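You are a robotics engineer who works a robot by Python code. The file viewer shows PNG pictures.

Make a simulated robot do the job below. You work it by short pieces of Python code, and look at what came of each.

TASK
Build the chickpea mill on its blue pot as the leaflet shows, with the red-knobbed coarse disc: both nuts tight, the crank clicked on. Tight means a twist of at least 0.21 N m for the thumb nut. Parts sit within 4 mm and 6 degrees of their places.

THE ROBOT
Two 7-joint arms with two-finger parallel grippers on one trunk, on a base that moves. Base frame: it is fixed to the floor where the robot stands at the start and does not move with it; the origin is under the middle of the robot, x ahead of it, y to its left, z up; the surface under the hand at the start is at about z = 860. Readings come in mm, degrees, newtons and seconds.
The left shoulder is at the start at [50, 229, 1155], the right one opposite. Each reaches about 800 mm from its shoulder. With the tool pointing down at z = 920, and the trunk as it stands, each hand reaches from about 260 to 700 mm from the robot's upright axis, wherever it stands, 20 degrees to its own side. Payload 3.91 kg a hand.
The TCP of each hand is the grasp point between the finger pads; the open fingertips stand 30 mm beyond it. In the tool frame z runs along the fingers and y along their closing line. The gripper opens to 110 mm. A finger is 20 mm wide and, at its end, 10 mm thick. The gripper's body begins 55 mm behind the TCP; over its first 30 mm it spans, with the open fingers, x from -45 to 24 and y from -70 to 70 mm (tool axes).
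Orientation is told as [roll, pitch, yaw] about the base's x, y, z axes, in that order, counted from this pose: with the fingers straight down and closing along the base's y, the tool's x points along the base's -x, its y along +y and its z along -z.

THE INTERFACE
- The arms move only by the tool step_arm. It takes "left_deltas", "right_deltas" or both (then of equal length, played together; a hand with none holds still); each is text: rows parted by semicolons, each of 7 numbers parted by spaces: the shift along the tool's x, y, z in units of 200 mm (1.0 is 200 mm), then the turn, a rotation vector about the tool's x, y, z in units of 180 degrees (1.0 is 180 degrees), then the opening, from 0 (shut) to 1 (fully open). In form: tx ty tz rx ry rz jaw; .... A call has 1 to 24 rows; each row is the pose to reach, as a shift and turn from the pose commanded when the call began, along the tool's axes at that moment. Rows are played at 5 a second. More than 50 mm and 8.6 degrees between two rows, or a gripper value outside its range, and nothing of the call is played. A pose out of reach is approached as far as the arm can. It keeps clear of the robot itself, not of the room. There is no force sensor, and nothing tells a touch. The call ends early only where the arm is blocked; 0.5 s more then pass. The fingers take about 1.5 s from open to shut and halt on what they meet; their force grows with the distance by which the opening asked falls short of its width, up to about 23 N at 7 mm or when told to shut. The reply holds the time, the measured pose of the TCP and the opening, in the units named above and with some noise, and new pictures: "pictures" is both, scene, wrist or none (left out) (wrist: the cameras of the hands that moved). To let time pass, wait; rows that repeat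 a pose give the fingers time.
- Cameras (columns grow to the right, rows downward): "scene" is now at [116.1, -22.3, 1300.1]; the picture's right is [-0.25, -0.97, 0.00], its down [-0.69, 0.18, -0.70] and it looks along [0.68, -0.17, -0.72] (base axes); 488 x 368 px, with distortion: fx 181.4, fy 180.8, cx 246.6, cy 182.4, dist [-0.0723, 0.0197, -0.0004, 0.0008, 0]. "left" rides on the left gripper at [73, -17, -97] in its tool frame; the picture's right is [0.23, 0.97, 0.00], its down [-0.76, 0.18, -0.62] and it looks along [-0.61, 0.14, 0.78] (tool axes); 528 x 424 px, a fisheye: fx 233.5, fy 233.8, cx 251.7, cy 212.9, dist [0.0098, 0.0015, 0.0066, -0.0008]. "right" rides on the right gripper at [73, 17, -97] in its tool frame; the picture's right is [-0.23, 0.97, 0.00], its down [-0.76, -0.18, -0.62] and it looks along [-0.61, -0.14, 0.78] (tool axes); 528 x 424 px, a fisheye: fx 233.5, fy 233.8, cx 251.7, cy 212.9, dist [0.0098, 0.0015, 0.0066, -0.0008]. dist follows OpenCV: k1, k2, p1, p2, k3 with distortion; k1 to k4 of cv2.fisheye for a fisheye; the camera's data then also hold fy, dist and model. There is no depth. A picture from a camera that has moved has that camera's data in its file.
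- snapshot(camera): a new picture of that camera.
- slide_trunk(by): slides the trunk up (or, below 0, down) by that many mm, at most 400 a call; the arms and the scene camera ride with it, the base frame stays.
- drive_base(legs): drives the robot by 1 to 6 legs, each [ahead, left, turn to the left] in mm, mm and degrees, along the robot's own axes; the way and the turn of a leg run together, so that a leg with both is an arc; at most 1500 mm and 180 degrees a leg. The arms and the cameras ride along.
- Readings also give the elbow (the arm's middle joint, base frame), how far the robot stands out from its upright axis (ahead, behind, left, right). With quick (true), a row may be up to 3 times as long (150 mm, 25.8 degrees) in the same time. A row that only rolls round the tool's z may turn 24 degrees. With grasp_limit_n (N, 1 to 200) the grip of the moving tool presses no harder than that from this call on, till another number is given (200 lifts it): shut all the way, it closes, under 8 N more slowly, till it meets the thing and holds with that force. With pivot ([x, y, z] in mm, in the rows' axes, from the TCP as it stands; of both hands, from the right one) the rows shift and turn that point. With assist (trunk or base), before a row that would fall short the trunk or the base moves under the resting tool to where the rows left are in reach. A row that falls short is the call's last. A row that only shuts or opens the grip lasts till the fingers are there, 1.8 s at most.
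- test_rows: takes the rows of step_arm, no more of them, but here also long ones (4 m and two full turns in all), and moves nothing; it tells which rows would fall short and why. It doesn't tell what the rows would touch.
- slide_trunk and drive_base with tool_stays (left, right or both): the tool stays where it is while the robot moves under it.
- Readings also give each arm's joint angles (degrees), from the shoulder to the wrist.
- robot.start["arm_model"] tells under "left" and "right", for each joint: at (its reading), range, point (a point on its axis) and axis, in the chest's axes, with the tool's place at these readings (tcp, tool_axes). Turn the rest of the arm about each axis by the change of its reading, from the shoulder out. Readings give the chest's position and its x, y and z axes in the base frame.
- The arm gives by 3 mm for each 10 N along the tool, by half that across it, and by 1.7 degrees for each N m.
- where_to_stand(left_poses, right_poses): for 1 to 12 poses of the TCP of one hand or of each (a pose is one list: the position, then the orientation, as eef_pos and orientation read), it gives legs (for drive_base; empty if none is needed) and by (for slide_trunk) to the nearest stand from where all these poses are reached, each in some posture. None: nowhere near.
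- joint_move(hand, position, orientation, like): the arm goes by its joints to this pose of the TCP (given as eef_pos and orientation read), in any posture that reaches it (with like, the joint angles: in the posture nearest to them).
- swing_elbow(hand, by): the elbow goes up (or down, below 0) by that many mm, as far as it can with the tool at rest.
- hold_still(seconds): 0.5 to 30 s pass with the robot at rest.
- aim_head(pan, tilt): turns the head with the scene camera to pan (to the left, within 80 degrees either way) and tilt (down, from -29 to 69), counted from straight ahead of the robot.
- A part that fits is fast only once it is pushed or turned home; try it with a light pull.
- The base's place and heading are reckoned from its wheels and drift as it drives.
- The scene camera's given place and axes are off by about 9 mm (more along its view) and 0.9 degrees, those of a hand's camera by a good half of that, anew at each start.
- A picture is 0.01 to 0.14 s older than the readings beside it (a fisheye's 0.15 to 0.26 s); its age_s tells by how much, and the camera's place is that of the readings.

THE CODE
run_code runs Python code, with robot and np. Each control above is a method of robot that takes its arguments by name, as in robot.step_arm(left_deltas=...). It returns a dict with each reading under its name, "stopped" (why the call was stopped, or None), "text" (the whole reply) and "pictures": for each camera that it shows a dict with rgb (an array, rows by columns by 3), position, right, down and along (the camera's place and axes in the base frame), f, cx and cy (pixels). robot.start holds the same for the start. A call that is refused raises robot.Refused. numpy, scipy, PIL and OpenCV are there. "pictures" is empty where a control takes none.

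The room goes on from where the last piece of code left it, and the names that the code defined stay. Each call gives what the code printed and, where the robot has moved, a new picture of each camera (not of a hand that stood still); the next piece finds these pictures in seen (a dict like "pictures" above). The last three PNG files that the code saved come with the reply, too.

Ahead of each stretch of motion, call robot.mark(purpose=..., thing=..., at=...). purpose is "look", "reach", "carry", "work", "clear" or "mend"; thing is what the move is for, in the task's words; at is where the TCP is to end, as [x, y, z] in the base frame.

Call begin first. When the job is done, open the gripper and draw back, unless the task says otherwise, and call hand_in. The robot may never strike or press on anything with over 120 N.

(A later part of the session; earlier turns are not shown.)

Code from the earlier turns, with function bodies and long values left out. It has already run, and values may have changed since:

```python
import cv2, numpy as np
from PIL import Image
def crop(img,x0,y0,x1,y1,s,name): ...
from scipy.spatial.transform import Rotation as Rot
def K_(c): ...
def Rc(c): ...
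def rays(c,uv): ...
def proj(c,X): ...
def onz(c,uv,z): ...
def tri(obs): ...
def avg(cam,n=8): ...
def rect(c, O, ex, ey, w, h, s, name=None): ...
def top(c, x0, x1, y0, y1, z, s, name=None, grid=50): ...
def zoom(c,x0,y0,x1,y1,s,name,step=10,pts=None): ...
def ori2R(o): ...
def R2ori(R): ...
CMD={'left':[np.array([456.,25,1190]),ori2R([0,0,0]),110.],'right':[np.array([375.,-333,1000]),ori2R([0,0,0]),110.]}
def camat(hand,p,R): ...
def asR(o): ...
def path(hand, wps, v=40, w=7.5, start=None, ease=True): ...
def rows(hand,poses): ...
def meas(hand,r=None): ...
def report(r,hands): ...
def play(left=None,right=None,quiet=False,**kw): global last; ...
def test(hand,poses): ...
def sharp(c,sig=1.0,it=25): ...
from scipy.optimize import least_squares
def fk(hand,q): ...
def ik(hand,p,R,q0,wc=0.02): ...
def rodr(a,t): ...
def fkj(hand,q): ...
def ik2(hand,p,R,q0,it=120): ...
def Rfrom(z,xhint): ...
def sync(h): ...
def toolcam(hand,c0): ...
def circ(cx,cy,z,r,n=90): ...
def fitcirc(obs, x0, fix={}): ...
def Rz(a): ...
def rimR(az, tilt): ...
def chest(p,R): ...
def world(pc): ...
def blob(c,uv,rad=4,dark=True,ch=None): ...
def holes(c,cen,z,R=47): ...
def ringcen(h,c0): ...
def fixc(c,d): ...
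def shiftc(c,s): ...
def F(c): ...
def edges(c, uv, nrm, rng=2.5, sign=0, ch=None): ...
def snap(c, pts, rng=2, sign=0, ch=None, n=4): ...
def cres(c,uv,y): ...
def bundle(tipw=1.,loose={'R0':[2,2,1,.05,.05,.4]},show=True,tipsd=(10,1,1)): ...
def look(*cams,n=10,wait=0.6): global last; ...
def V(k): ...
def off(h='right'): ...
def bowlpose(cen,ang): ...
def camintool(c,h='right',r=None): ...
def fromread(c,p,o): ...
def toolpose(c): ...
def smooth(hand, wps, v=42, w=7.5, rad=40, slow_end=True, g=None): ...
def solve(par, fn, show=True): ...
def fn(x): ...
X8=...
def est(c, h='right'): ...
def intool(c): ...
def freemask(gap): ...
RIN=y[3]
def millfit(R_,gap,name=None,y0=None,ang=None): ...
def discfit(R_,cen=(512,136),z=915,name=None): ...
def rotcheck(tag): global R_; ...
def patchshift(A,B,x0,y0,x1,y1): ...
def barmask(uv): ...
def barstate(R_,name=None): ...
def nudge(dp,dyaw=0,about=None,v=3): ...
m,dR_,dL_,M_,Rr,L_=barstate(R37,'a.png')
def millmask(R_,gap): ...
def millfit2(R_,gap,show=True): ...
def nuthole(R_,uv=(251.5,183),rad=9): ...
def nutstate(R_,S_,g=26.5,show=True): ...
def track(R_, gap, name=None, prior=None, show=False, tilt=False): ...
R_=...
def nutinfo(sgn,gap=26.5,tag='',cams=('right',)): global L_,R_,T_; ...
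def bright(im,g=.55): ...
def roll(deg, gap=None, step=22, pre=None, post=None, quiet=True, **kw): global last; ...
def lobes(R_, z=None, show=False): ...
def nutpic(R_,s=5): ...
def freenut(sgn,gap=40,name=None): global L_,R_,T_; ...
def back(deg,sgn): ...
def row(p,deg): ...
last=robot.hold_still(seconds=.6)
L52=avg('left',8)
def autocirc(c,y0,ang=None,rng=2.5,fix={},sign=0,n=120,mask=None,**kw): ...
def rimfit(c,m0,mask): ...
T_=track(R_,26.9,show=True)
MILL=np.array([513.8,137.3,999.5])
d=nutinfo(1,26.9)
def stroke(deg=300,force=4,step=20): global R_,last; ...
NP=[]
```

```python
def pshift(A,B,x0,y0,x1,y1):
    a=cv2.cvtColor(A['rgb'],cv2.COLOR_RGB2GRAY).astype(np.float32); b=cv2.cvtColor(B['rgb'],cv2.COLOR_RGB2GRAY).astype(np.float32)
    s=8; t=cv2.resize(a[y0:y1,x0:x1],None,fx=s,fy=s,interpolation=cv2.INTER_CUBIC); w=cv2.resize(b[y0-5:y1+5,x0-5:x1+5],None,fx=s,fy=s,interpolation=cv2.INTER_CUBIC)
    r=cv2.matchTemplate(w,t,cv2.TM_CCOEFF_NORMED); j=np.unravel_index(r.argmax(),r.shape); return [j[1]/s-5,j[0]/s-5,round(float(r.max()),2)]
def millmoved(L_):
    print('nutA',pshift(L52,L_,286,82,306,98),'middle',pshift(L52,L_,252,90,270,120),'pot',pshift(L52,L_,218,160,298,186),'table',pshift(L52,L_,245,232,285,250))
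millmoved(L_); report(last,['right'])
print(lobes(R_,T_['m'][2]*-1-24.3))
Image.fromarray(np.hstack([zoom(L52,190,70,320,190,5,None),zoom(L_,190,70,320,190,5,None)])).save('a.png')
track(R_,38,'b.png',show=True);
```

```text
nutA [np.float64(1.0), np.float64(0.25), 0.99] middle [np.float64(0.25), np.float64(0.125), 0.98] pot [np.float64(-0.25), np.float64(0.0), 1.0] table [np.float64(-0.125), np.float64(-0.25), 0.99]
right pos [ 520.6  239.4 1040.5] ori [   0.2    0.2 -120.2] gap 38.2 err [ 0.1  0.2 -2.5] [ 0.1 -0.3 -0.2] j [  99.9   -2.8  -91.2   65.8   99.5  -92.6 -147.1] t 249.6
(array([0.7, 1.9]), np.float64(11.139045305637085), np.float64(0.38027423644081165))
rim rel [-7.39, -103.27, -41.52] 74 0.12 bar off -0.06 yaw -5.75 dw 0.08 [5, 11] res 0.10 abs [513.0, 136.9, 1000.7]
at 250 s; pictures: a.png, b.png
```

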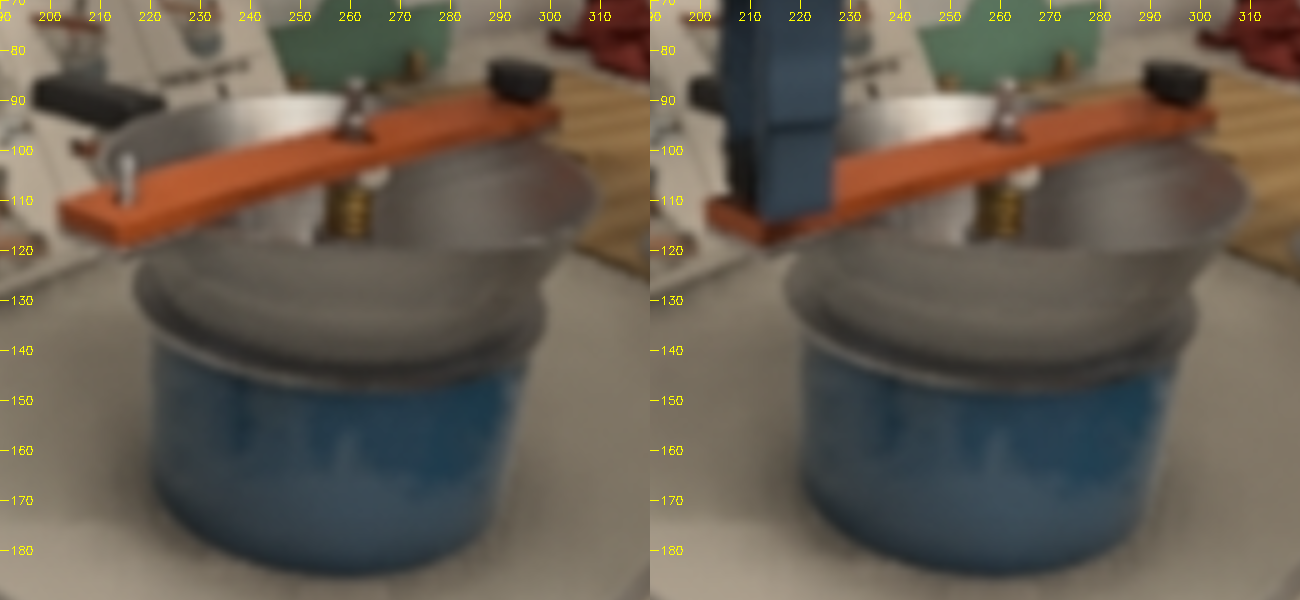

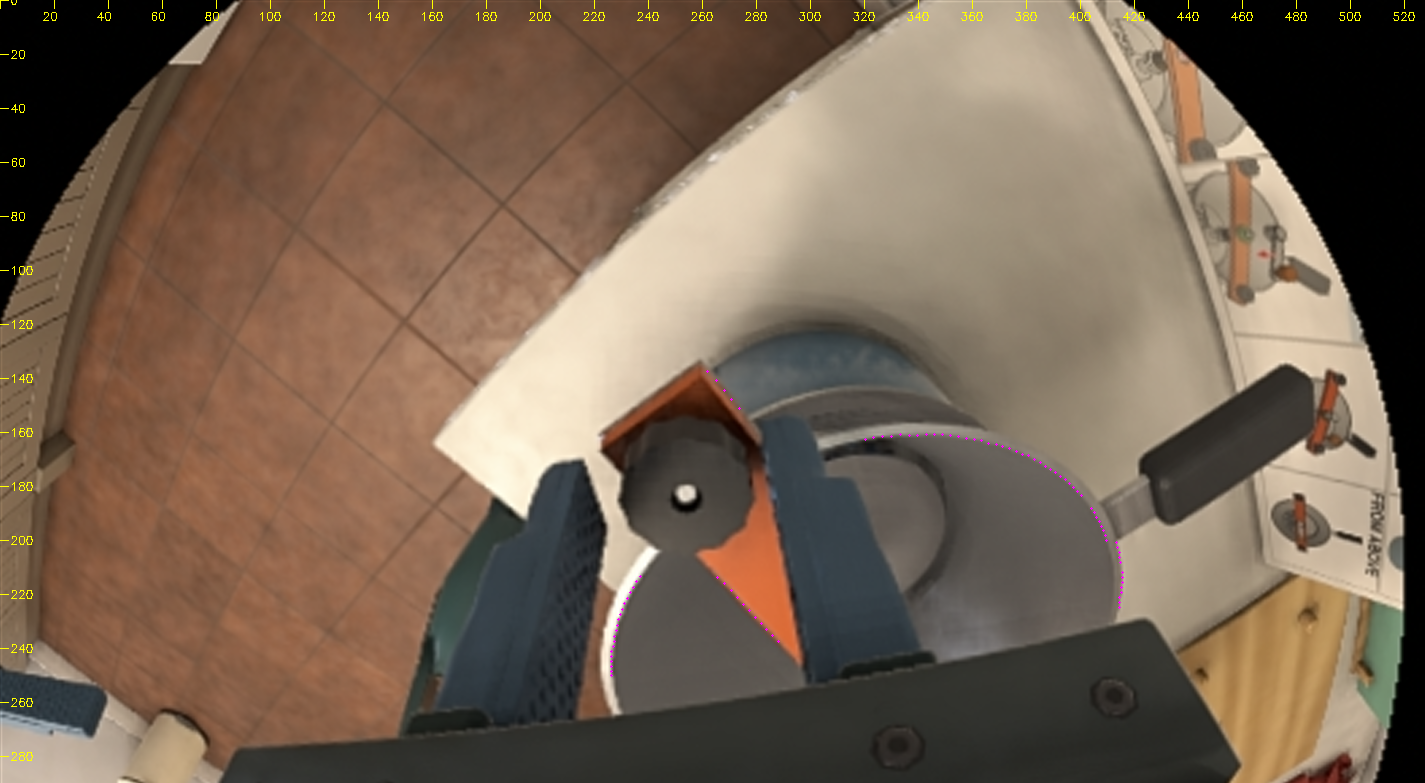

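```python
BARYAW=-5.2
stroke(292); s,X=back(292,1); millmoved(L_)
Image.fromarray(np.hstack(NP[-3:])).save('a.png')
```

```text
gap 27.4 27.7 lobe phase 11.1 -> 1.5 centre [2.3 0.5] [1.7 0.5] amp 0.40 0.35 err [ 1.9  0.  -3.5] j7 139.7
nut top over rim 23.01 stud from TCP [0.1, 0.16, -40.76] phase -6.9 mill [513.2, 138.3, 1000.0] yaw -4.66
nutA [np.float64(1.125), np.float64(0.25), 0.99] middle [np.float64(0.375), np.float64(0.25), 0.98] pot [np.float64(-0.125), np.float64(0.0), 1.0] table [np.float64(0.125), np.float64(-0.125), 1.0]
at 259 s; pictures: scene, a.png
```

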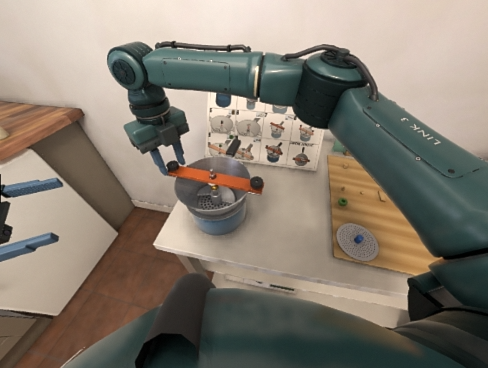

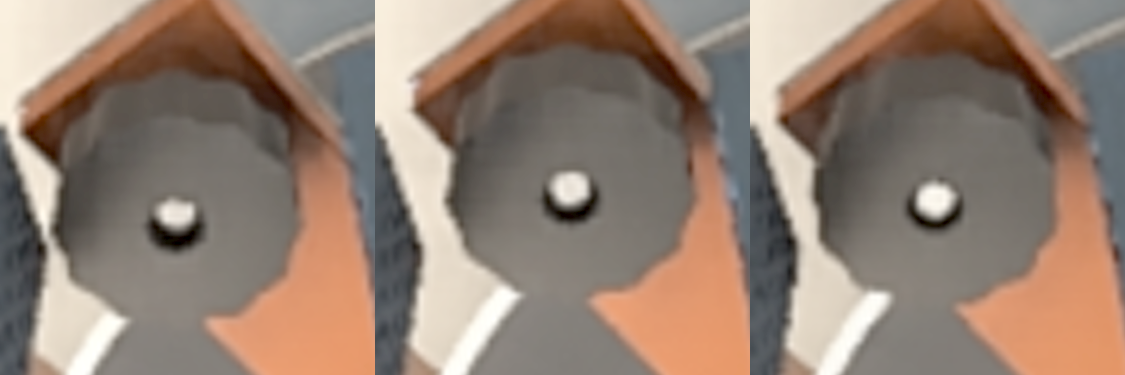

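```python
import inspect
print(last['text'])
S_,L_,R_=look('scene','left','right',wait=0)
from PIL import Image
Image.fromarray(np.clip(S_['rgb'],0,255).astype(np.uint8)).resize((976*3//2,736*3//2),Image.LANCZOS).save('s.png')
Image.fromarray(np.clip(L_['rgb'],0,255).astype(np.uint8)).resize((1056,848),Image.LANCZOS).save('l.png')
Image.fromarray(np.clip(R_['rgb'],0,255).astype(np.uint8)).resize((1056,848),Image.LANCZOS).save('r.png')
```

```text
clock: 259.0
left_eef_pos: [327.0, 398.5, 1049.9]
left_orientation: [-59.2, 78.3, 68.9]
left_finger_gap: 110.2
left_joint angles: [73.1, 95.3, -91.6, 109.7, -1.3, 59.6, -117.3]
left_elbow: [-71.3, 483.5, 1161.1]
right_eef_pos: [522.3, 239.3, 1039.4]
right_orientation: [0.1, -0.1, -120.3]
right_finger_gap: 37.4
right_joint angles: [99.4, -2.9, -90.4, 65.4, 98.8, -93.2, -147.3]
right_elbow: [513.8, -60.7, 1212.1]
trunk travel left (down, up): [-381.0, 122.0]
robot x, y, heading: [111.4, -26.0, 23.8]
stands out: [577.0, 295.0, 593.0, 295.0]
chest position: [112.4, -27.9, 1161.3]
chest axes: [[0.9146, 0.4043, 0.0], [-0.4043, 0.9146, 0.0], [0.0, 0.0, 1.0]]
head pan, tilt: [-14.5, 45.7]
at 259 s; pictures: s.png, l.png, r.png
```

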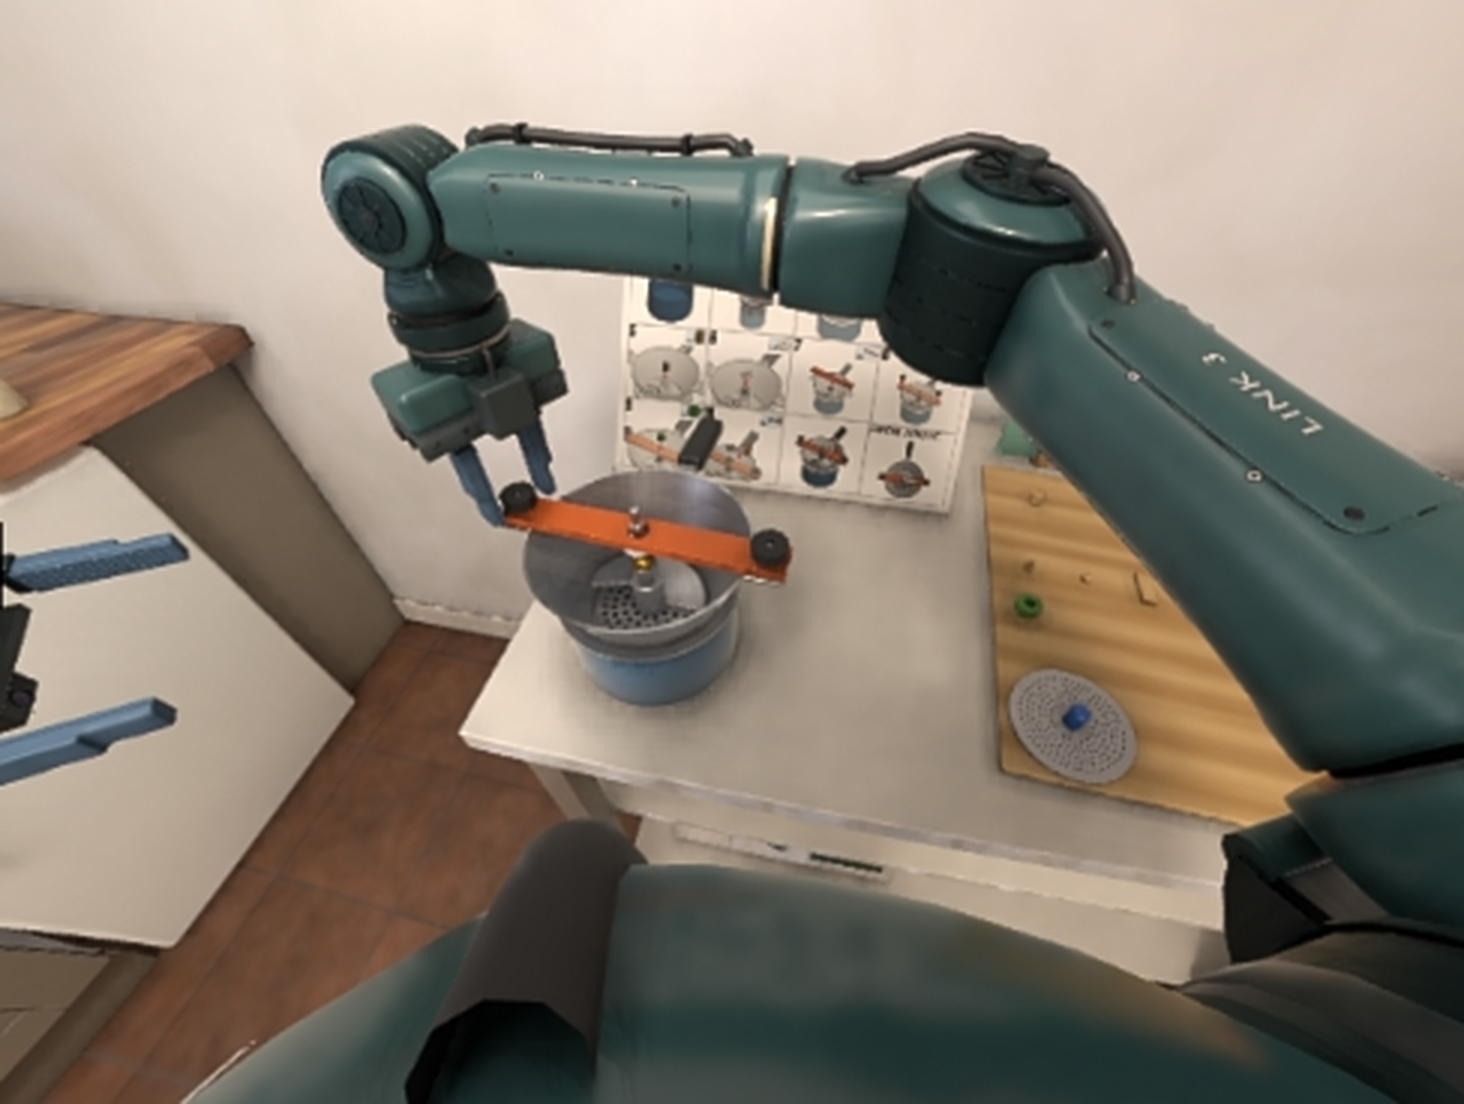

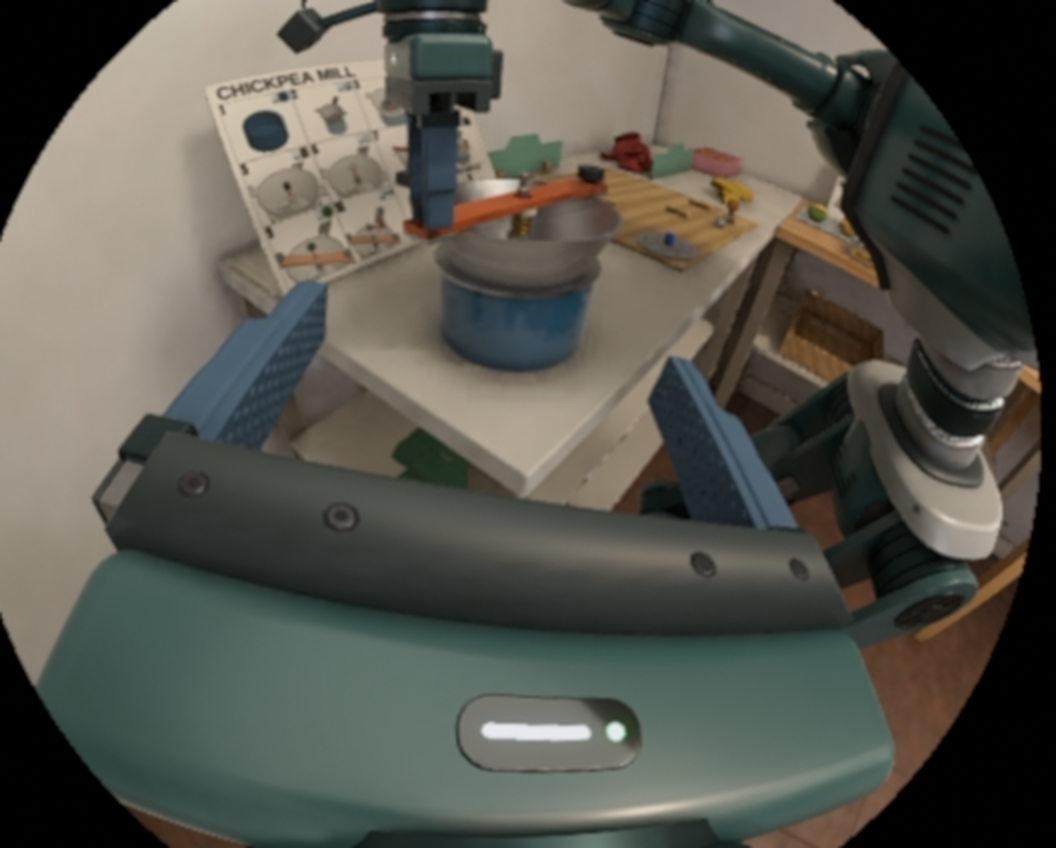

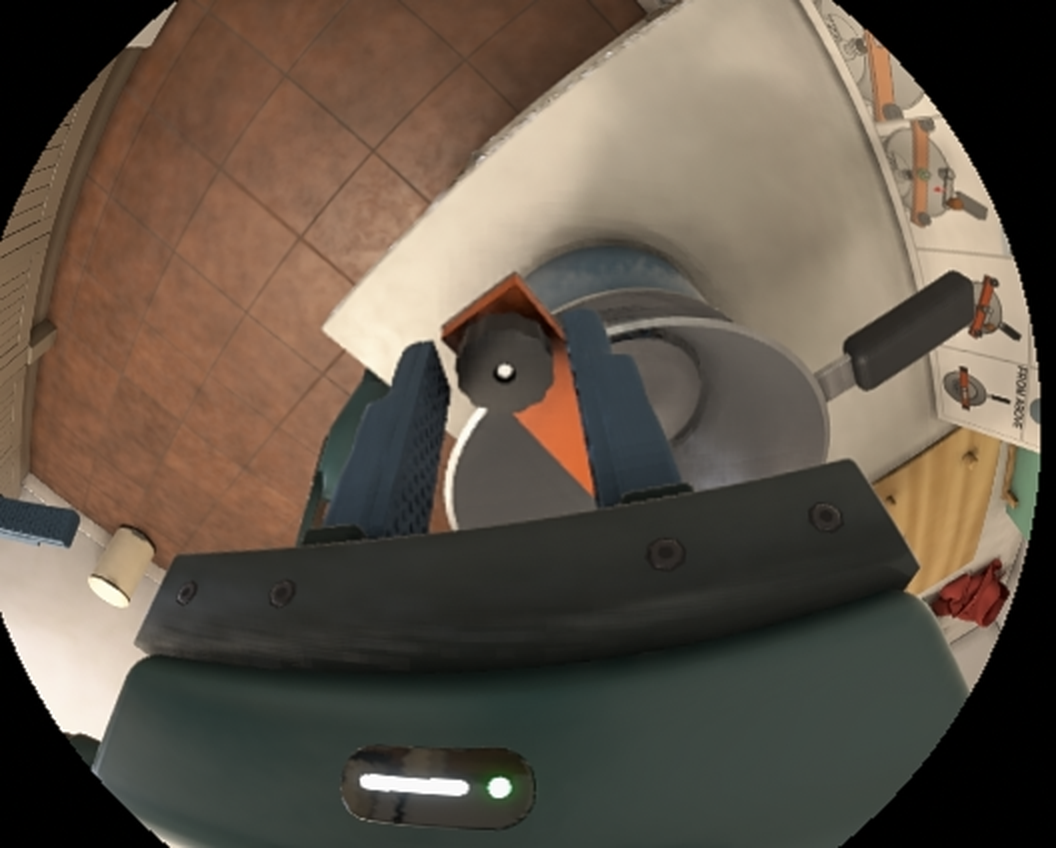

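```python
T_=track(R_,38,show=True)
for az in (176,168,160):
    Rr,u=rimR(az,27); G=np.r_[MILL[:2]+u[:2]*89.2,996.]; pre=G-Rr[:,2]*62
    print(az,G.round(1),pre.round(1),np.round(R2ori(Rr),1))
    mid=np.array([315,230,1085.])
    Rm=CMD['left'][1]@Rot.from_rotvec(Rot.from_matrix(CMD['left'][1].T@Rr).as_rotvec()*.75).as_matrix()
    print('turn',np.degrees(Rot.from_matrix(CMD['left'][1].T@Rr).magnitude()))
    ps=path('left',[(mid,Rm,50),(pre,Rr,34),(G,Rr,34)])
    test('left',ps)
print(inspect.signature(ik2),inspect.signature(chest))
```

```text
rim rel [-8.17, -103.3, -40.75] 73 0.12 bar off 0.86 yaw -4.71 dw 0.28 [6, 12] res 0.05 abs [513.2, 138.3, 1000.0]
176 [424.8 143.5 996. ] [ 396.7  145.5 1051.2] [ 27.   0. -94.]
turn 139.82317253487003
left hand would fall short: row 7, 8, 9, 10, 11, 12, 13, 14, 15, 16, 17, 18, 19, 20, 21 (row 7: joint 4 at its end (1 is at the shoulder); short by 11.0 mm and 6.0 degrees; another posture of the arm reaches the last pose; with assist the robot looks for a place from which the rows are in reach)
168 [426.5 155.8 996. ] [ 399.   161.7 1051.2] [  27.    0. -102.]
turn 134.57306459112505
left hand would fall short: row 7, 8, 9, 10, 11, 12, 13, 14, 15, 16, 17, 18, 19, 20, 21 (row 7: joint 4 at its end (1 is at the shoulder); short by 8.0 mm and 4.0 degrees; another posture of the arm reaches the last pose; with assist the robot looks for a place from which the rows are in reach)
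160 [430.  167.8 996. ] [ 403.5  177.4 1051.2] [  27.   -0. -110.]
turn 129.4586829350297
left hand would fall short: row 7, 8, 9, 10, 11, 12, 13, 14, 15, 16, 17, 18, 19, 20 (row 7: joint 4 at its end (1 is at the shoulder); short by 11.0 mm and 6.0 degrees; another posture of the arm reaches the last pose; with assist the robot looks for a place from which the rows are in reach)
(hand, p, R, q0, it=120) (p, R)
at 259 s; pictures: scene
```

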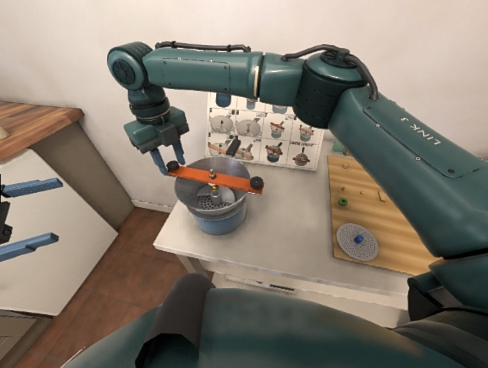

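```python
qL=np.array(last['left_joint angles'])
def follow(hand,ps,q0):
    q=np.array(q0,float); out=[]
    for p,R,g in ps:
        q,e,mg,el=ik2(hand,*chest(p,R),q,it=25); out.append((q.copy(),e,mg,el))
    return out
for az in (176,165,150):
  for lean in (-30,-15,0,15,30):
    Rr,u=rimR(az,27); Rr=Rr@Rot.from_euler('y',lean,degrees=True).as_matrix()
    G=np.r_[MILL[:2]+u[:2]*89.2,996.]; pre=G-Rr[:,2]*48
    mid=np.array([375,235,1075.])
    Rm=CMD['left'][1]@Rot.from_rotvec(Rot.from_matrix(CMD['left'][1].T@Rr).as_rotvec()*.7).as_matrix()
    ps=path('left',[(mid,Rm,50),(pre,Rr,34),(G,Rr,34)])
    o=follow('left',ps,qL)
    print(az,lean,'z',Rr[:,2].round(2),'max e %.1f'%max(a[1] for a in o),'min margin %.0f'%min(a[2] for a in o),'q end',o[-1][0].round(0),'max j4',max(a[0][3] for a in o).round(0),'turn %.0f'%np.degrees(Rot.from_matrix(CMD['left'][1].T@Rr).magnitude()))
```

```text
176 -30 z [ 0.4 -0.5 -0.8] max e 0.0 min margin 0 q end [-52. 146.  44. 130. -77.  15. 134.] max j4 144.0 turn 145
176 -15 z [ 0.4 -0.3 -0.9] max e 64.9 min margin 0 q end [-58. 147.  58. 133.  76. -39. -14.] max j4 144.0 turn 142
176 0 z [ 0.5 -0.  -0.9] max e 125.6 min margin 0 q end [-66. 147.  71. 134.  70. -65.  -5.] max j4 144.0 turn 140
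176 15 z [ 0.5  0.2 -0.9] max e 175.9 min margin 0 q end [ 111.   16. -107.  131.   71.  -83.    3.] max j4 144.0 turn 138
176 30 z [ 0.4  0.5 -0.8] max e 210.0 min margin 0 q end [ 118.    2. -113.  125.   78.  -88.   11.] max j4 144.0 turn 137
165 -30 z [ 0.2 -0.6 -0.8] max e 0.0 min margin 4 q end [ 70.  47. -72. 124. -87.  63. 116.] max j4 140.0 turn 140
165 -15 z [ 0.4 -0.4 -0.9] max e 53.9 min margin 0 q end [-54. 146.  51. 130. -88.  30. 138.] max j4 144.0 turn 136
165 0 z [ 0.4 -0.1 -0.9] max e 96.2 min margin 0 q end [-61. 147.  63. 133.  73. -53. -21.] max j4 144.0 turn 133
165 15 z [ 0.5  0.1 -0.9] max e 148.8 min margin 0 q end [ 105.   25. -103.  134.   65.  -82.  -13.] max j4 144.0 turn 130
165 30 z [ 0.5  0.4 -0.8] max e 200.4 min margin 0 q end [ 116.   10. -113.  131.   68.  -87.    1.] max j4 144.0 turn 128
150 -30 z [ 0.1 -0.6 -0.8] max e 0.0 min margin 8 q end [ 76.  47. -77. 114. -71.  67.  90.] max j4 136.0 turn 134
150 -15 z [ 0.2 -0.4 -0.9] max e 0.0 min margin 1 q end [ 79.  46. -78. 122. -89.  67. 107.] max j4 143.0 turn 128
150 0 z [ 0.4 -0.2 -0.9] max e 152.3 min margin 0 q end [-31. 147.  23. 131.  -7.   1.  56.] max j4 144.0 turn 123
150 15 z [ 0.5  0.  -0.9] max e 119.4 min margin 0 q end [-62. 147.  63. 134.  66. -60. -29.] max j4 144.0 turn 119
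150 30 z [ 0.6  0.2 -0.8] max e 170.4 min margin 0 q end [ 106.   25. -108.  136.   54.  -86.  -21.] max j4 144.0 turn 116
at 259 s; pictures: none, as the robot has not moved
```

```python
from scipy.spatial import cKDTree
def boxpts(x0,x1,y0,y1,z0,z1,s=9):
    g=[np.linspace(a,b,max(2,int((b-a)/s)+1)) for a,b in ((x0,x1),(y0,y1),(z0,z1))]
    return np.array(np.meshgrid(*g)).reshape(3,-1).T
def handpts(hand,gap=36):
    sy=17 if hand=='right' else -17
    a=np.radians(np.arange(0,360,15)); cyl=np.array([[48*np.cos(t),48*np.sin(t),z] for t in a for z in np.arange(-290,-120,10)])
    return np.vstack([boxpts(-45,24,-70,70,-85,-55),boxpts(-48,32,-75,75,-130,-85),boxpts(50,98,sy-22,sy+22,-135,-85),cyl,boxpts(-10,10,-gap/2-16,gap/2+16,-55,30)])
HL,HR=handpts('left'),handpts('right')
nB=np.array([522,240,1041.]); nA=np.array([504,34,1041.])
def clr(G,Rr,n,yaws):
    t=cKDTree(HL@Rr.T+G); return min(t.query(HR@ori2R([0,0,y]).T+n)[0].min() for y in yaws)
for side in (0,1):
 for az in (190,176,160):
  for lean in (-35,-20,0):
    Rr,u=rimR(az,27); Rr=Rr@Rot.from_euler('y',lean,degrees=True).as_matrix()
    if side: Rr=Rr@Rz(180)
    G=np.r_[MILL[:2]+u[:2]*89.2,996.]; pre=G-Rr[:,2]*48
    mid=np.array([365,245,1070.])
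    Rm=CMD['left'][1]@Rot.from_rotvec(Rot.from_matrix(CMD['left'][1].T@Rr).as_rotvec()*.55).as_matrix()
    ps=path('left',[(mid,Rm,50),(pre,Rr,34),(G,Rr,34)])
    o=follow('left',ps,qL)
    print(side,az,lean,'max e %.1f'%max(a[1] for a in o),'margin %.0f'%min(a[2] for a in o),'q',o[-1][0].round(0),'turn %.0f'%np.degrees(Rot.from_matrix(CMD['left'][1].T@Rr).magnitude()),'clr B %.0f A %.0f'%(clr(G,Rr,nB,(240,220,200)),clr(G,Rr,nA,(170,150,130))))
```

```text
0 190 -35 max e 52.5 margin 0 q [-58. 146.  50. 134.  58. -20.   9.] turn 152 clr B 11 A 19
0 190 -20 max e 117.9 margin 0 q [-65. 147.  65. 135.  65. -47.   8.] turn 151 clr B 35 A 12
0 190 0 max e 187.3 margin 0 q [ 106.   19. -102.  131.   70.  -79.   11.] turn 149 clr B 49 A 6
0 176 -35 max e 3.4 margin 0 q [ 64.  46. -67. 128. -96.  61. 129.] turn 146 clr B 1 A 31
0 176 -20 max e 68.4 margin 0 q [-55. 147.  53. 132.  80. -30. -20.] turn 143 clr B 11 A 20
0 176 0 max e 144.7 margin 0 q [ 98.  30. -96. 133.  67. -78. -10.] turn 140 clr B 40 A 18
0 160 -35 max e 0.0 margin 4 q [ 71.  48. -73. 118. -75.  63. 101.] turn 140 clr B 1 A 45
0 160 -20 max e 18.9 margin 0 q [ 76.  46. -75. 125. -93.  66. 119.] turn 135 clr B 1 A 32
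0 160 0 max e 105.0 margin 0 q [-58. 147.  59. 132.  76. -47. -29.] turn 129 clr B 22 A 28
1 190 -35 max e 0.0 margin 4 q [  73.   44.  -79.  134. -113.   57.  -21.] turn 50 clr B 3 A 35
1 190 -20 max e 0.0 margin 1 q [  87.   35.  -88.  135. -117.   70.   -5.] turn 63 clr B 22 A 23
1 190 0 max e 3.1 margin 0 q [ 108.   19. -104.  131. -109.   77.   12.] turn 80 clr B 45 A 2
1 176 -35 max e 0.0 margin 12 q [ 73.  48. -77. 128. -93.  54. -50.] turn 55 clr B 3 A 46
1 176 -20 max e 0.0 margin 7 q [  82.   43.  -83.  132. -107.   65.  -31.] turn 65 clr B 2 A 33
1 176 0 max e 0.0 margin 2 q [ 100.   30.  -98.  133. -113.   76.  -10.] turn 81 clr B 32 A 20
1 160 -35 max e 0.0 margin 17 q [ 74.  48. -77. 118. -73.  60. -80.] turn 63 clr B 1 A 58
1 160 -20 max e 0.0 margin 13 q [ 80.  47. -80. 125. -91.  63. -61.] turn 71 clr B 1 A 45
1 160 0 max e 0.0 margin 6 q [  92.   40.  -91.  132. -110.   72.  -38.] turn 84 clr B 11 A 31
at 259 s; pictures: none, as the robot has not moved
```

```python
for az,lean in ((176,0),(174,-3),(172,0),(178,-6)):
    Rr,u=rimR(az,27); Rr=Rr@Rot.from_euler('y',lean,degrees=True).as_matrix()@Rz(180)
    G=np.r_[MILL[:2]+u[:2]*89.2,996.]
    print(az,lean,'B',[(y,round(clr(G,Rr,nB,(y,)))) for y in (250,240,220,200,180,160,140)])
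    print('      A',[(y,round(clr(G,Rr,nA,(y,)))) for y in (220,200,180,160,140,120,100,80)])
az,lean=174,-3
Rr,u=rimR(az,27); RH=Rr@Rot.from_euler('y',lean,degrees=True).as_matrix()@Rz(180)
GH=np.r_[MILL[:2]+u[:2]*89.2,996.]; preH=GH-RH[:,2]*44
mid=np.array([375,215,1062.])
Rm=CMD['left'][1]@Rot.from_rotvec(Rot.from_matrix(CMD['left'][1].T@RH).as_rotvec()*.62).as_matrix()
psH=smooth('left',[(mid,Rm,50),(preH,RH,30)],v=40,rad=30)
for p,R,g in psH:
    t=cKDTree(handpts('left',g)@R.T+p); tips=np.array([p+R@[sx*10,s*(g/2+10),30] for s in (1,-1) for sx in (1,-1)])
    print(p.round(0),round(g),'clr right %.0f'%t.query(HR@CMD['right'][1].T+nB)[0].min(),'tip z min %.0f'%tips[:,2].min(),'tip r min %.0f'%np.hypot(*(tips[:,:2]-MILL[:2]).T).min())
test('left',psH+[(GH,RH,30)])
```

```text
176 0 B [(250, 25), (240, 32), (220, 38), (200, 33), (180, 19), (160, 1), (140, 11)]
      A [(220, 12), (200, 18), (180, 10), (160, 30), (140, 32), (120, 12), (100, 14), (80, 17)]
174 -3 B [(250, 17), (240, 25), (220, 31), (200, 29), (180, 18), (160, 4), (140, 5)]
      A [(220, 15), (200, 25), (180, 16), (160, 32), (140, 41), (120, 20), (100, 17), (80, 24)]
172 0 B [(250, 19), (240, 26), (220, 32), (200, 29), (180, 16), (160, 3), (140, 6)]
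      A [(220, 17), (200, 24), (180, 14), (160, 33), (140, 42), (120, 21), (100, 19), (80, 21)]
178 -6 B [(250, 17), (240, 26), (220, 33), (200, 31), (180, 20), (160, 6), (140, 7)]
      A [(220, 11), (200, 22), (180, 15), (160, 31), (140, 36), (120, 16), (100, 13), (80, 23)]
[ 331.  384. 1051.] 105 clr right 127 tip z min 1023 tip r min 282
[ 338.  357. 1053.] 96 clr right 99 tip z min 1020 tip r min 251
[ 345.  330. 1054.] 88 clr right 77 tip z min 1018 tip r min 221
[ 352.  303. 1056.] 79 clr right 59 tip z min 1016 tip r min 192
[ 359.  276. 1058.] 70 clr right 44 tip z min 1016 tip r min 164
[ 366.  249. 1060.] 61 clr right 33 tip z min 1017 tip r min 140
[ 373.  223. 1061.] 52 clr right 32 tip z min 1018 tip r min 119
[ 380.  204. 1057.] 47 clr right 20 tip z min 1014 tip r min 104
[ 388.  189. 1051.] 42 clr right 10 tip z min 1008 tip r min 92
[ 395.  173. 1044.] 37 clr right 4 tip z min 1003 tip r min 83
[ 402.  158. 1038.] 32 clr right 19 tip z min 999 tip r min 76
[ 405.  151. 1035.] 30 clr right 28 tip z min 997 tip r min 74
every row is in reach
at 259 s; pictures: scene
```

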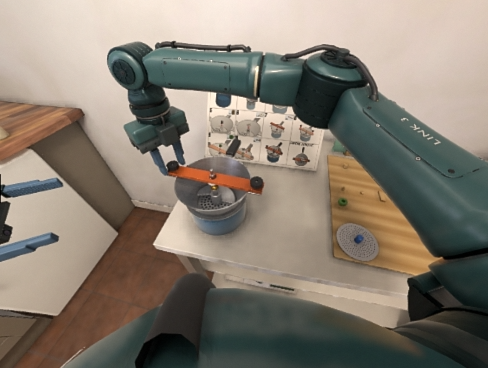

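```python
az,lean=176,0
Rr,u=rimR(az,27); RH=Rr@Rot.from_euler('y',lean,degrees=True).as_matrix()@Rz(180)
GH=np.r_[MILL[:2]+u[:2]*89.2,996.]; preH=GH-RH[:,2]*40
tR=cKDTree(HR@CMD['right'][1].T+nB)
res=[]
for mx,my,mz in ((350,200,1050),(365,190,1050),(350,170,1050),(365,165,1050),(340,220,1040)):
  for tl in (0,10):
    for ln in (-10,-25):
      Rm=rimR(az,tl)[0]@Rot.from_euler('y',ln,degrees=True).as_matrix()@Rz(180)
      ps=smooth('left',[(np.array([mx,my,mz]),Rm,44),(preH,RH,30)],v=40,rad=30)
      c=min(tR.query(handpts('left',g)@R.T+p)[0].min() for p,R,g in ps)
      o=follow('left',ps,qL)
      tz=min([ (p+R@[sx*10,s*(g/2+k),30])[2] for p,R,g in ps[:-1] for s in (1,-1) for sx in (1,-1) for k in (0,10) if 84<np.hypot(*((p+R@[sx*10,s*(g/2+k),30])[:2]-MILL[:2]))<100]+[9999])
      print((mx,my,mz),tl,ln,'clr %.0f'%c,'e %.1f'%max(a[1] for a in o),'maxj4 %.0f'%max(a[0][3] for a in o),'rows',len(ps),'tip over rim z %.0f'%tz)
```

```text
(350, 200, 1050) 0 -10 clr 2 e 0.0 maxj4 137 rows 16 tip over rim z 1013
(350, 200, 1050) 0 -25 clr 2 e 0.0 maxj4 137 rows 16 tip over rim z 1012
(350, 200, 1050) 10 -10 clr 11 e 0.0 maxj4 137 rows 14 tip over rim z 1014
(350, 200, 1050) 10 -25 clr 7 e 0.0 maxj4 137 rows 14 tip over rim z 1013
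(365, 190, 1050) 0 -10 clr 2 e 0.0 maxj4 137 rows 16 tip over rim z 1013
(365, 190, 1050) 0 -25 clr 0 e 0.0 maxj4 137 rows 16 tip over rim z 1012
(365, 190, 1050) 10 -10 clr 5 e 0.0 maxj4 137 rows 14 tip over rim z 1014
(365, 190, 1050) 10 -25 clr 4 e 0.0 maxj4 137 rows 14 tip over rim z 1013
(350, 170, 1050) 0 -10 clr 7 e 0.0 maxj4 137 rows 16 tip over rim z 1013
(350, 170, 1050) 0 -25 clr 2 e 0.0 maxj4 137 rows 16 tip over rim z 1012
(350, 170, 1050) 10 -10 clr 17 e 0.0 maxj4 138 rows 14 tip over rim z 1014
(350, 170, 1050) 10 -25 clr 10 e 0.0 maxj4 137 rows 14 tip over rim z 1013
(365, 165, 1050) 0 -10 clr 2 e 0.0 maxj4 137 rows 16 tip over rim z 1013
(365, 165, 1050) 0 -25 clr 1 e 0.0 maxj4 137 rows 16 tip over rim z 1012
(365, 165, 1050) 10 -10 clr 11 e 0.0 maxj4 137 rows 14 tip over rim z 1014
(365, 165, 1050) 10 -25 clr 3 e 0.0 maxj4 137 rows 14 tip over rim z 1013
(340, 220, 1040) 0 -10 clr 6 e 0.0 maxj4 137 rows 16 tip over rim z 1011
(340, 220, 1040) 0 -25 clr 4 e 0.0 maxj4 137 rows 16 tip over rim z 1011
(340, 220, 1040) 10 -10 clr 13 e 0.0 maxj4 138 rows 14 tip over rim z 1012
(340, 220, 1040) 10 -25 clr 8 e 0.0 maxj4 138 rows 14 tip over rim z 1012
at 259 s; pictures: none, as the robot has not moved
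```

```python
rng=np.random.default_rng(0); res=[]
import time; t0=time.time()
def ev(x):
    mx,my,mz,tl,ln,a2=x
    Rm=rimR(a2,tl)[0]@Rot.from_euler('y',ln,degrees=True).as_matrix()@Rz(180)
    ps=smooth('left',[(np.array([mx,my,mz]),Rm,44),(preH,RH,30)],v=40,rad=30)
    c=min(tR.query(handpts('left',g)@R.T+p)[0].min() for p,R,g in ps)
    tz=min([ (p+R@[sx*10,s*(g/2+k),30])[2] for p,R,g in ps[:-1] for s in (1,-1) for sx in (1,-1) for k in (0,10) if 80<np.hypot(*((p+R@[sx*10,s*(g/2+k),30])[:2]-MILL[:2]))<104]+[9999])
    return ps,c,tz
while time.time()-t0<25:
    x=[rng.uniform(330,390),rng.uniform(140,220),rng.uniform(1020,1060),rng.uniform(12,35),rng.uniform(-30,5),rng.uniform(165,190)]
    ps,c,tz=ev(x)
    if c>22 and tz>1006:
        o=follow('left',ps,qL); res.append((c,max(a[1] for a in o),max(a[0][3] for a in o),len(ps),tz,np.round(x)))
res=[r for r in res if r[1]<.5]; res.sort(key=lambda r:r[2])
for r in res[:12]: print(np.round(r[:5],1),r[5])
```

```text
[  22.1    0.   140.5   13.  1015.4] [ 362.  158. 1051.   16.  -10.  178.]
[  23.9    0.   141.1   15.  1013.2] [ 332.  199. 1045.   13.   -5.  165.]
[  22.4    0.   142.    13.  1015.4] [ 351.  174. 1059.   25.  -21.  171.]
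[  22.1    0.   142.2   15.  1008.5] [ 361.  174. 1022.   16.    3.  169.]
[  23.7    0.   142.6   14.  1011.5] [ 342.  215. 1035.   14.   -8.  188.]
[  23.5    0.   143.4   14.  1016.2] [ 375.  153. 1048.   20.    2.  184.]
[  26.6    0.   143.4   14.  1008.5] [ 348.  174. 1021.   15.   -7.  181.]
at 259 s; pictures: none, as the robot has not moved
```

```python
ps,c,tz=ev([352,172,1046,16,-7,176]); print(c,tz,len(ps))
r=test('left',ps+[(GH,RH,30)])
if 'every row' in r['text']:
    robot.mark(purpose='reach',thing='bowl rim (to steady the mill)',at=GH.round(0).tolist())
    play(left=ps)
    L_,R_=look('left','right')
    Lc=fixc(L_,X8['dL'])
    a=np.radians(np.arange(0,360,6)); rimP=MILL+np.c_[np.cos(a),np.sin(a),0*a]*RIN
    zoom(Lc,0,0,528,424,2.4,'l.png',20,proj(Lc,rimP))
    print(RIN,last['text'])
```

```text
24.643672662627523 1014.3787751649811 14
every row is in reach
left pos [ 410.   144.2 1031.8] ori [-27.2   0.   85.9] gap 30.4 err [ 3.3 -0.6  0.2] [-0.  -0.2 -0.1] j [  96.4   31.   -86.1  135.9 -107.5   85.2  -11.9] t 262.3
87.07117031834663 clock: 262.9
left_eef_pos: [410.2, 144.1, 1031.8]
left_orientation: [-27.1, 0.0, 85.9]
left_finger_gap: 30.4
left_joint angles: [96.4, 30.9, -86.1, 135.9, -107.5, 85.2, -11.8]
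left_elbow: [260.6, 446.2, 1194.3]
right_eef_pos: [522.3, 239.2, 1039.4]
right_orientation: [0.1, -0.2, -120.3]
right_finger_gap: 37.4
right_joint angles: [99.4, -2.9, -90.4, 65.4, 98.9, -93.2, -147.3]
right_elbow: [513.8, -60.7, 1212.1]
trunk travel left (down, up): [-381.0, 122.0]
robot x, y, heading: [111.4, -26.0, 23.8]
stands out: [577.0, 295.0, 429.0, 295.0]
chest position: [112.4, -27.9, 1161.2]
chest axes: [[0.9146, 0.4043, 0.0], [-0.4043, 0.9146, 0.0], [0.0, 0.0, 1.0]]
head pan, tilt: [-14.5, 45.7]
at 263 s; pictures: scene, left, l.png
```

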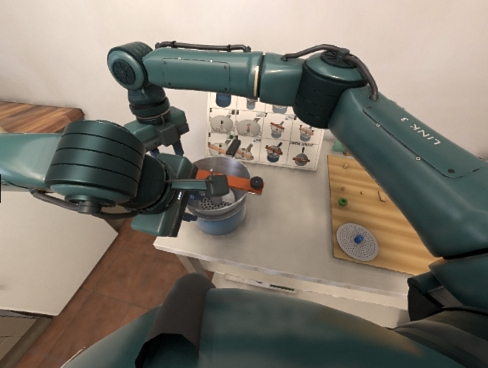

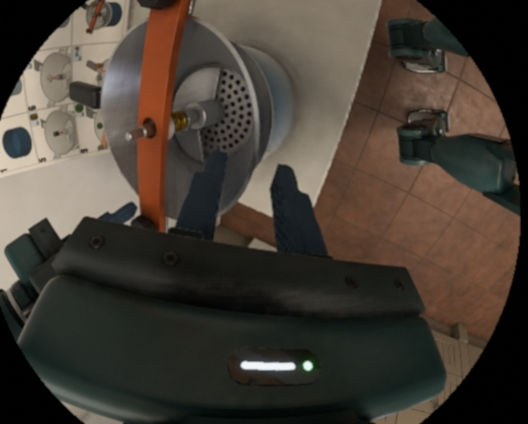

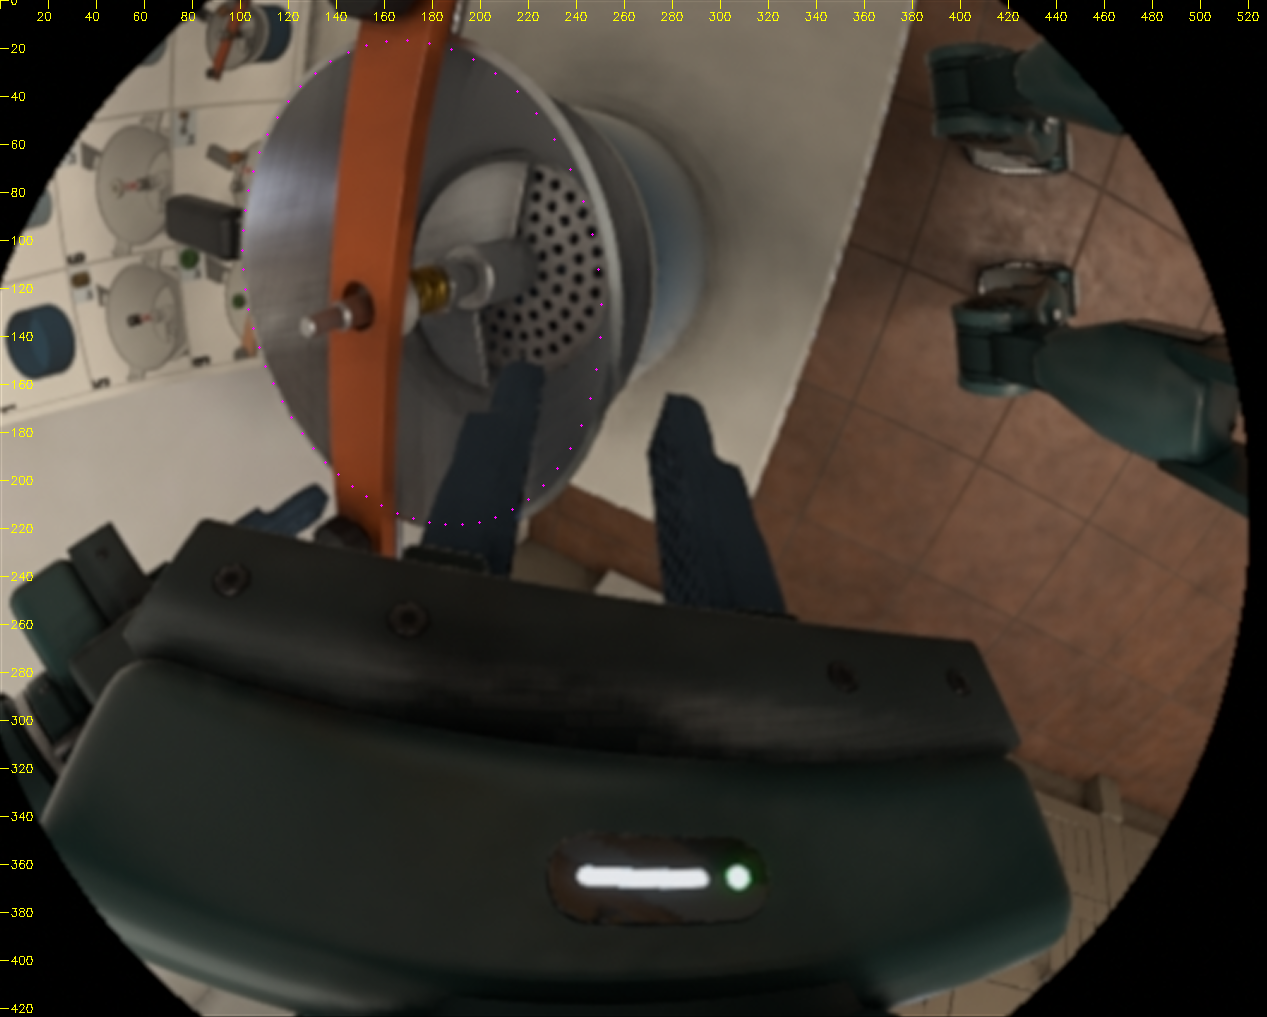

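```python
def toolposeL(c):
    Mn=np.array([[0.23,0.97,0],[-0.76,0.18,-0.62],[-0.61,0.14,0.78]]).T
    return None
def rimL(Lc,m0,show=None):
    m=np.array(m0,float); E=None
    angs=np.r_[np.arange(-70,-22,2.5),np.arange(8,62,2.5),np.arange(190,242,2.5),np.arange(150,168,2.5)]
    a=np.radians(angs); v=np.c_[np.cos(a),np.sin(a),0*a]
    for it in range(3):
        Q=m+v*RIN; uv=proj(Lc,Q); tg=proj(Lc,Q+np.c_[-v[:,1],v[:,0],0*a])-uv; tg/=np.linalg.norm(tg,axis=1)[:,None]; n_=np.c_[tg[:,1],-tg[:,0]]
        n_*=np.sign(((proj(Lc,Q+v)-uv)*n_).sum(1))[:,None]
        e,g,ok=edges(Lc,uv,n_,3.5 if it==0 else 2,1); ok&=g>5
        def f(x):
            X=onz(Lc,e[ok],x[2]); return (np.hypot(*(X[:,:2]-x[:2]).T)-RIN)*233/np.linalg.norm(X-Lc['position'],axis=1)
        s=least_squares(f,m,loss='cauchy',f_scale=.3); m=s.x
    if show: zoom(Lc,90,0,330,260,5,show,20,np.vstack([e[ok]]))
    return m,np.median(np.abs(s.fun)),ok.sum()
m,r,n=rimL(Lc,MILL+[-1,0,0],'l.png'); print(m,r,n)
pL,RL=meas('left')
d=GH-MILL
print('wall point in tool frame',RL.T@(m+d-pL))
# finger mid-plane check
g=30.4
P=np.array([pL+RL@[x,s*g/2,z] for s in (1,-1) for x in (-10,10) for z in (30,15,0,-15)])
zoom(dict(Lc,rgb=np.clip(Lc['rgb']*2.2,0,255)),170,130,330,260,7,'l2.png',10,proj(Lc,P))
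```

```text
[511.  136.9 999.8] 0.13113143459281124 65
wall point in tool frame [ 0.2  5.6 37. ]
Traceback (most recent call last):
  File "code119", line 24, in <module>
    zoom(dict(Lc,rgb=np.clip(Lc['rgb']*2.2,0,255)),170,130,330,260,7,'l2.png',10,proj(Lc,P))
    ~~~~^^^^^^^^^^^^^^^^^^^^^^^^^^^^^^^^^^^^^^^^^^^^^^^^^^^^^^^^^^^^^^^^^^^^^^^^^^^^^^^^^^^^
  File "code3", line 14, in zoom
    if name: Image.fromarray(im).save(name)
             ~~~~~~~~~~~~~~~^^^^
TypeError: Cannot handle this data type: (1, 1, 3), <f8
at 263 s; pictures: l.png
```

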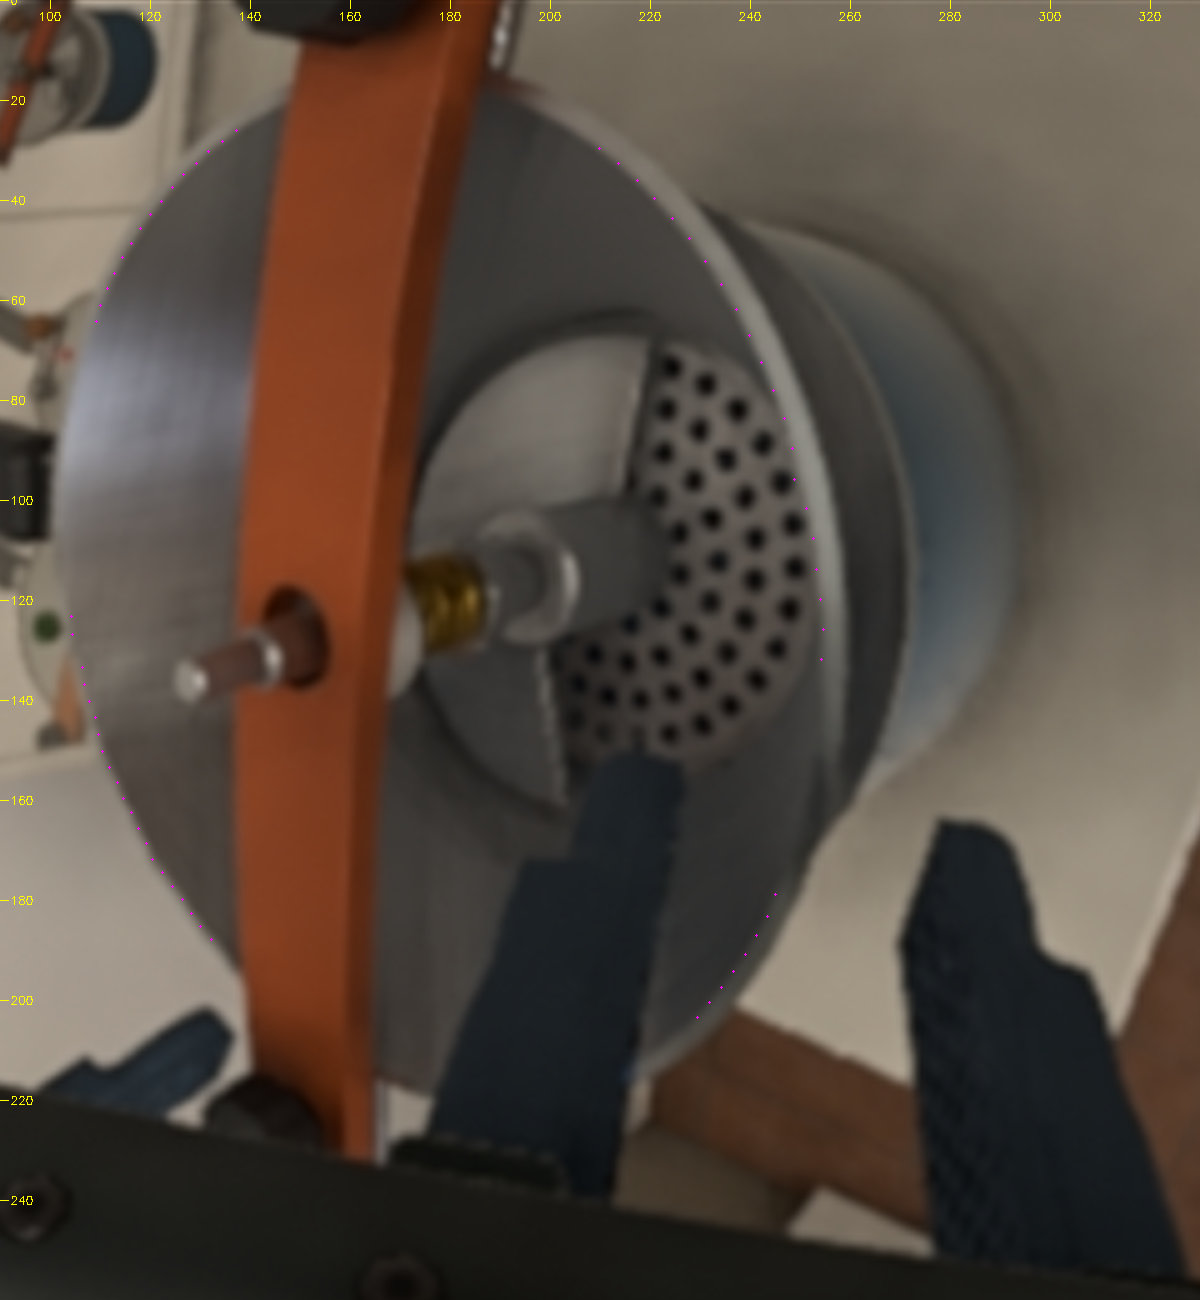

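```python
zoom(dict(Lc,rgb=np.clip(Lc['rgb']*2.2,0,255).astype(np.uint8)),170,130,330,260,7,'l2.png',10,proj(Lc,P))
print(RL.T@(L_['position']-pL), RL.T@(Lc['position']-pL))
print(np.round(proj(Lc,P),1).tolist())
```

```text
[ 73.8 -15.5 -98.5] [  66.8  -13.8 -102.8]
[[266.2, 183.4], [267.7, 196.2], [269.4, 211.3], [271.4, 229.5], [274.4, 156.9], [276.9, 168.0], [279.8, 181.6], [283.3, 198.3], [221.1, 174.8], [218.6, 187.1], [215.8, 201.9], [212.5, 219.6], [226.3, 147.1], [224.0, 157.4], [221.3, 170.2], [218.0, 186.2]]
at 263 s; pictures: l2.png
```

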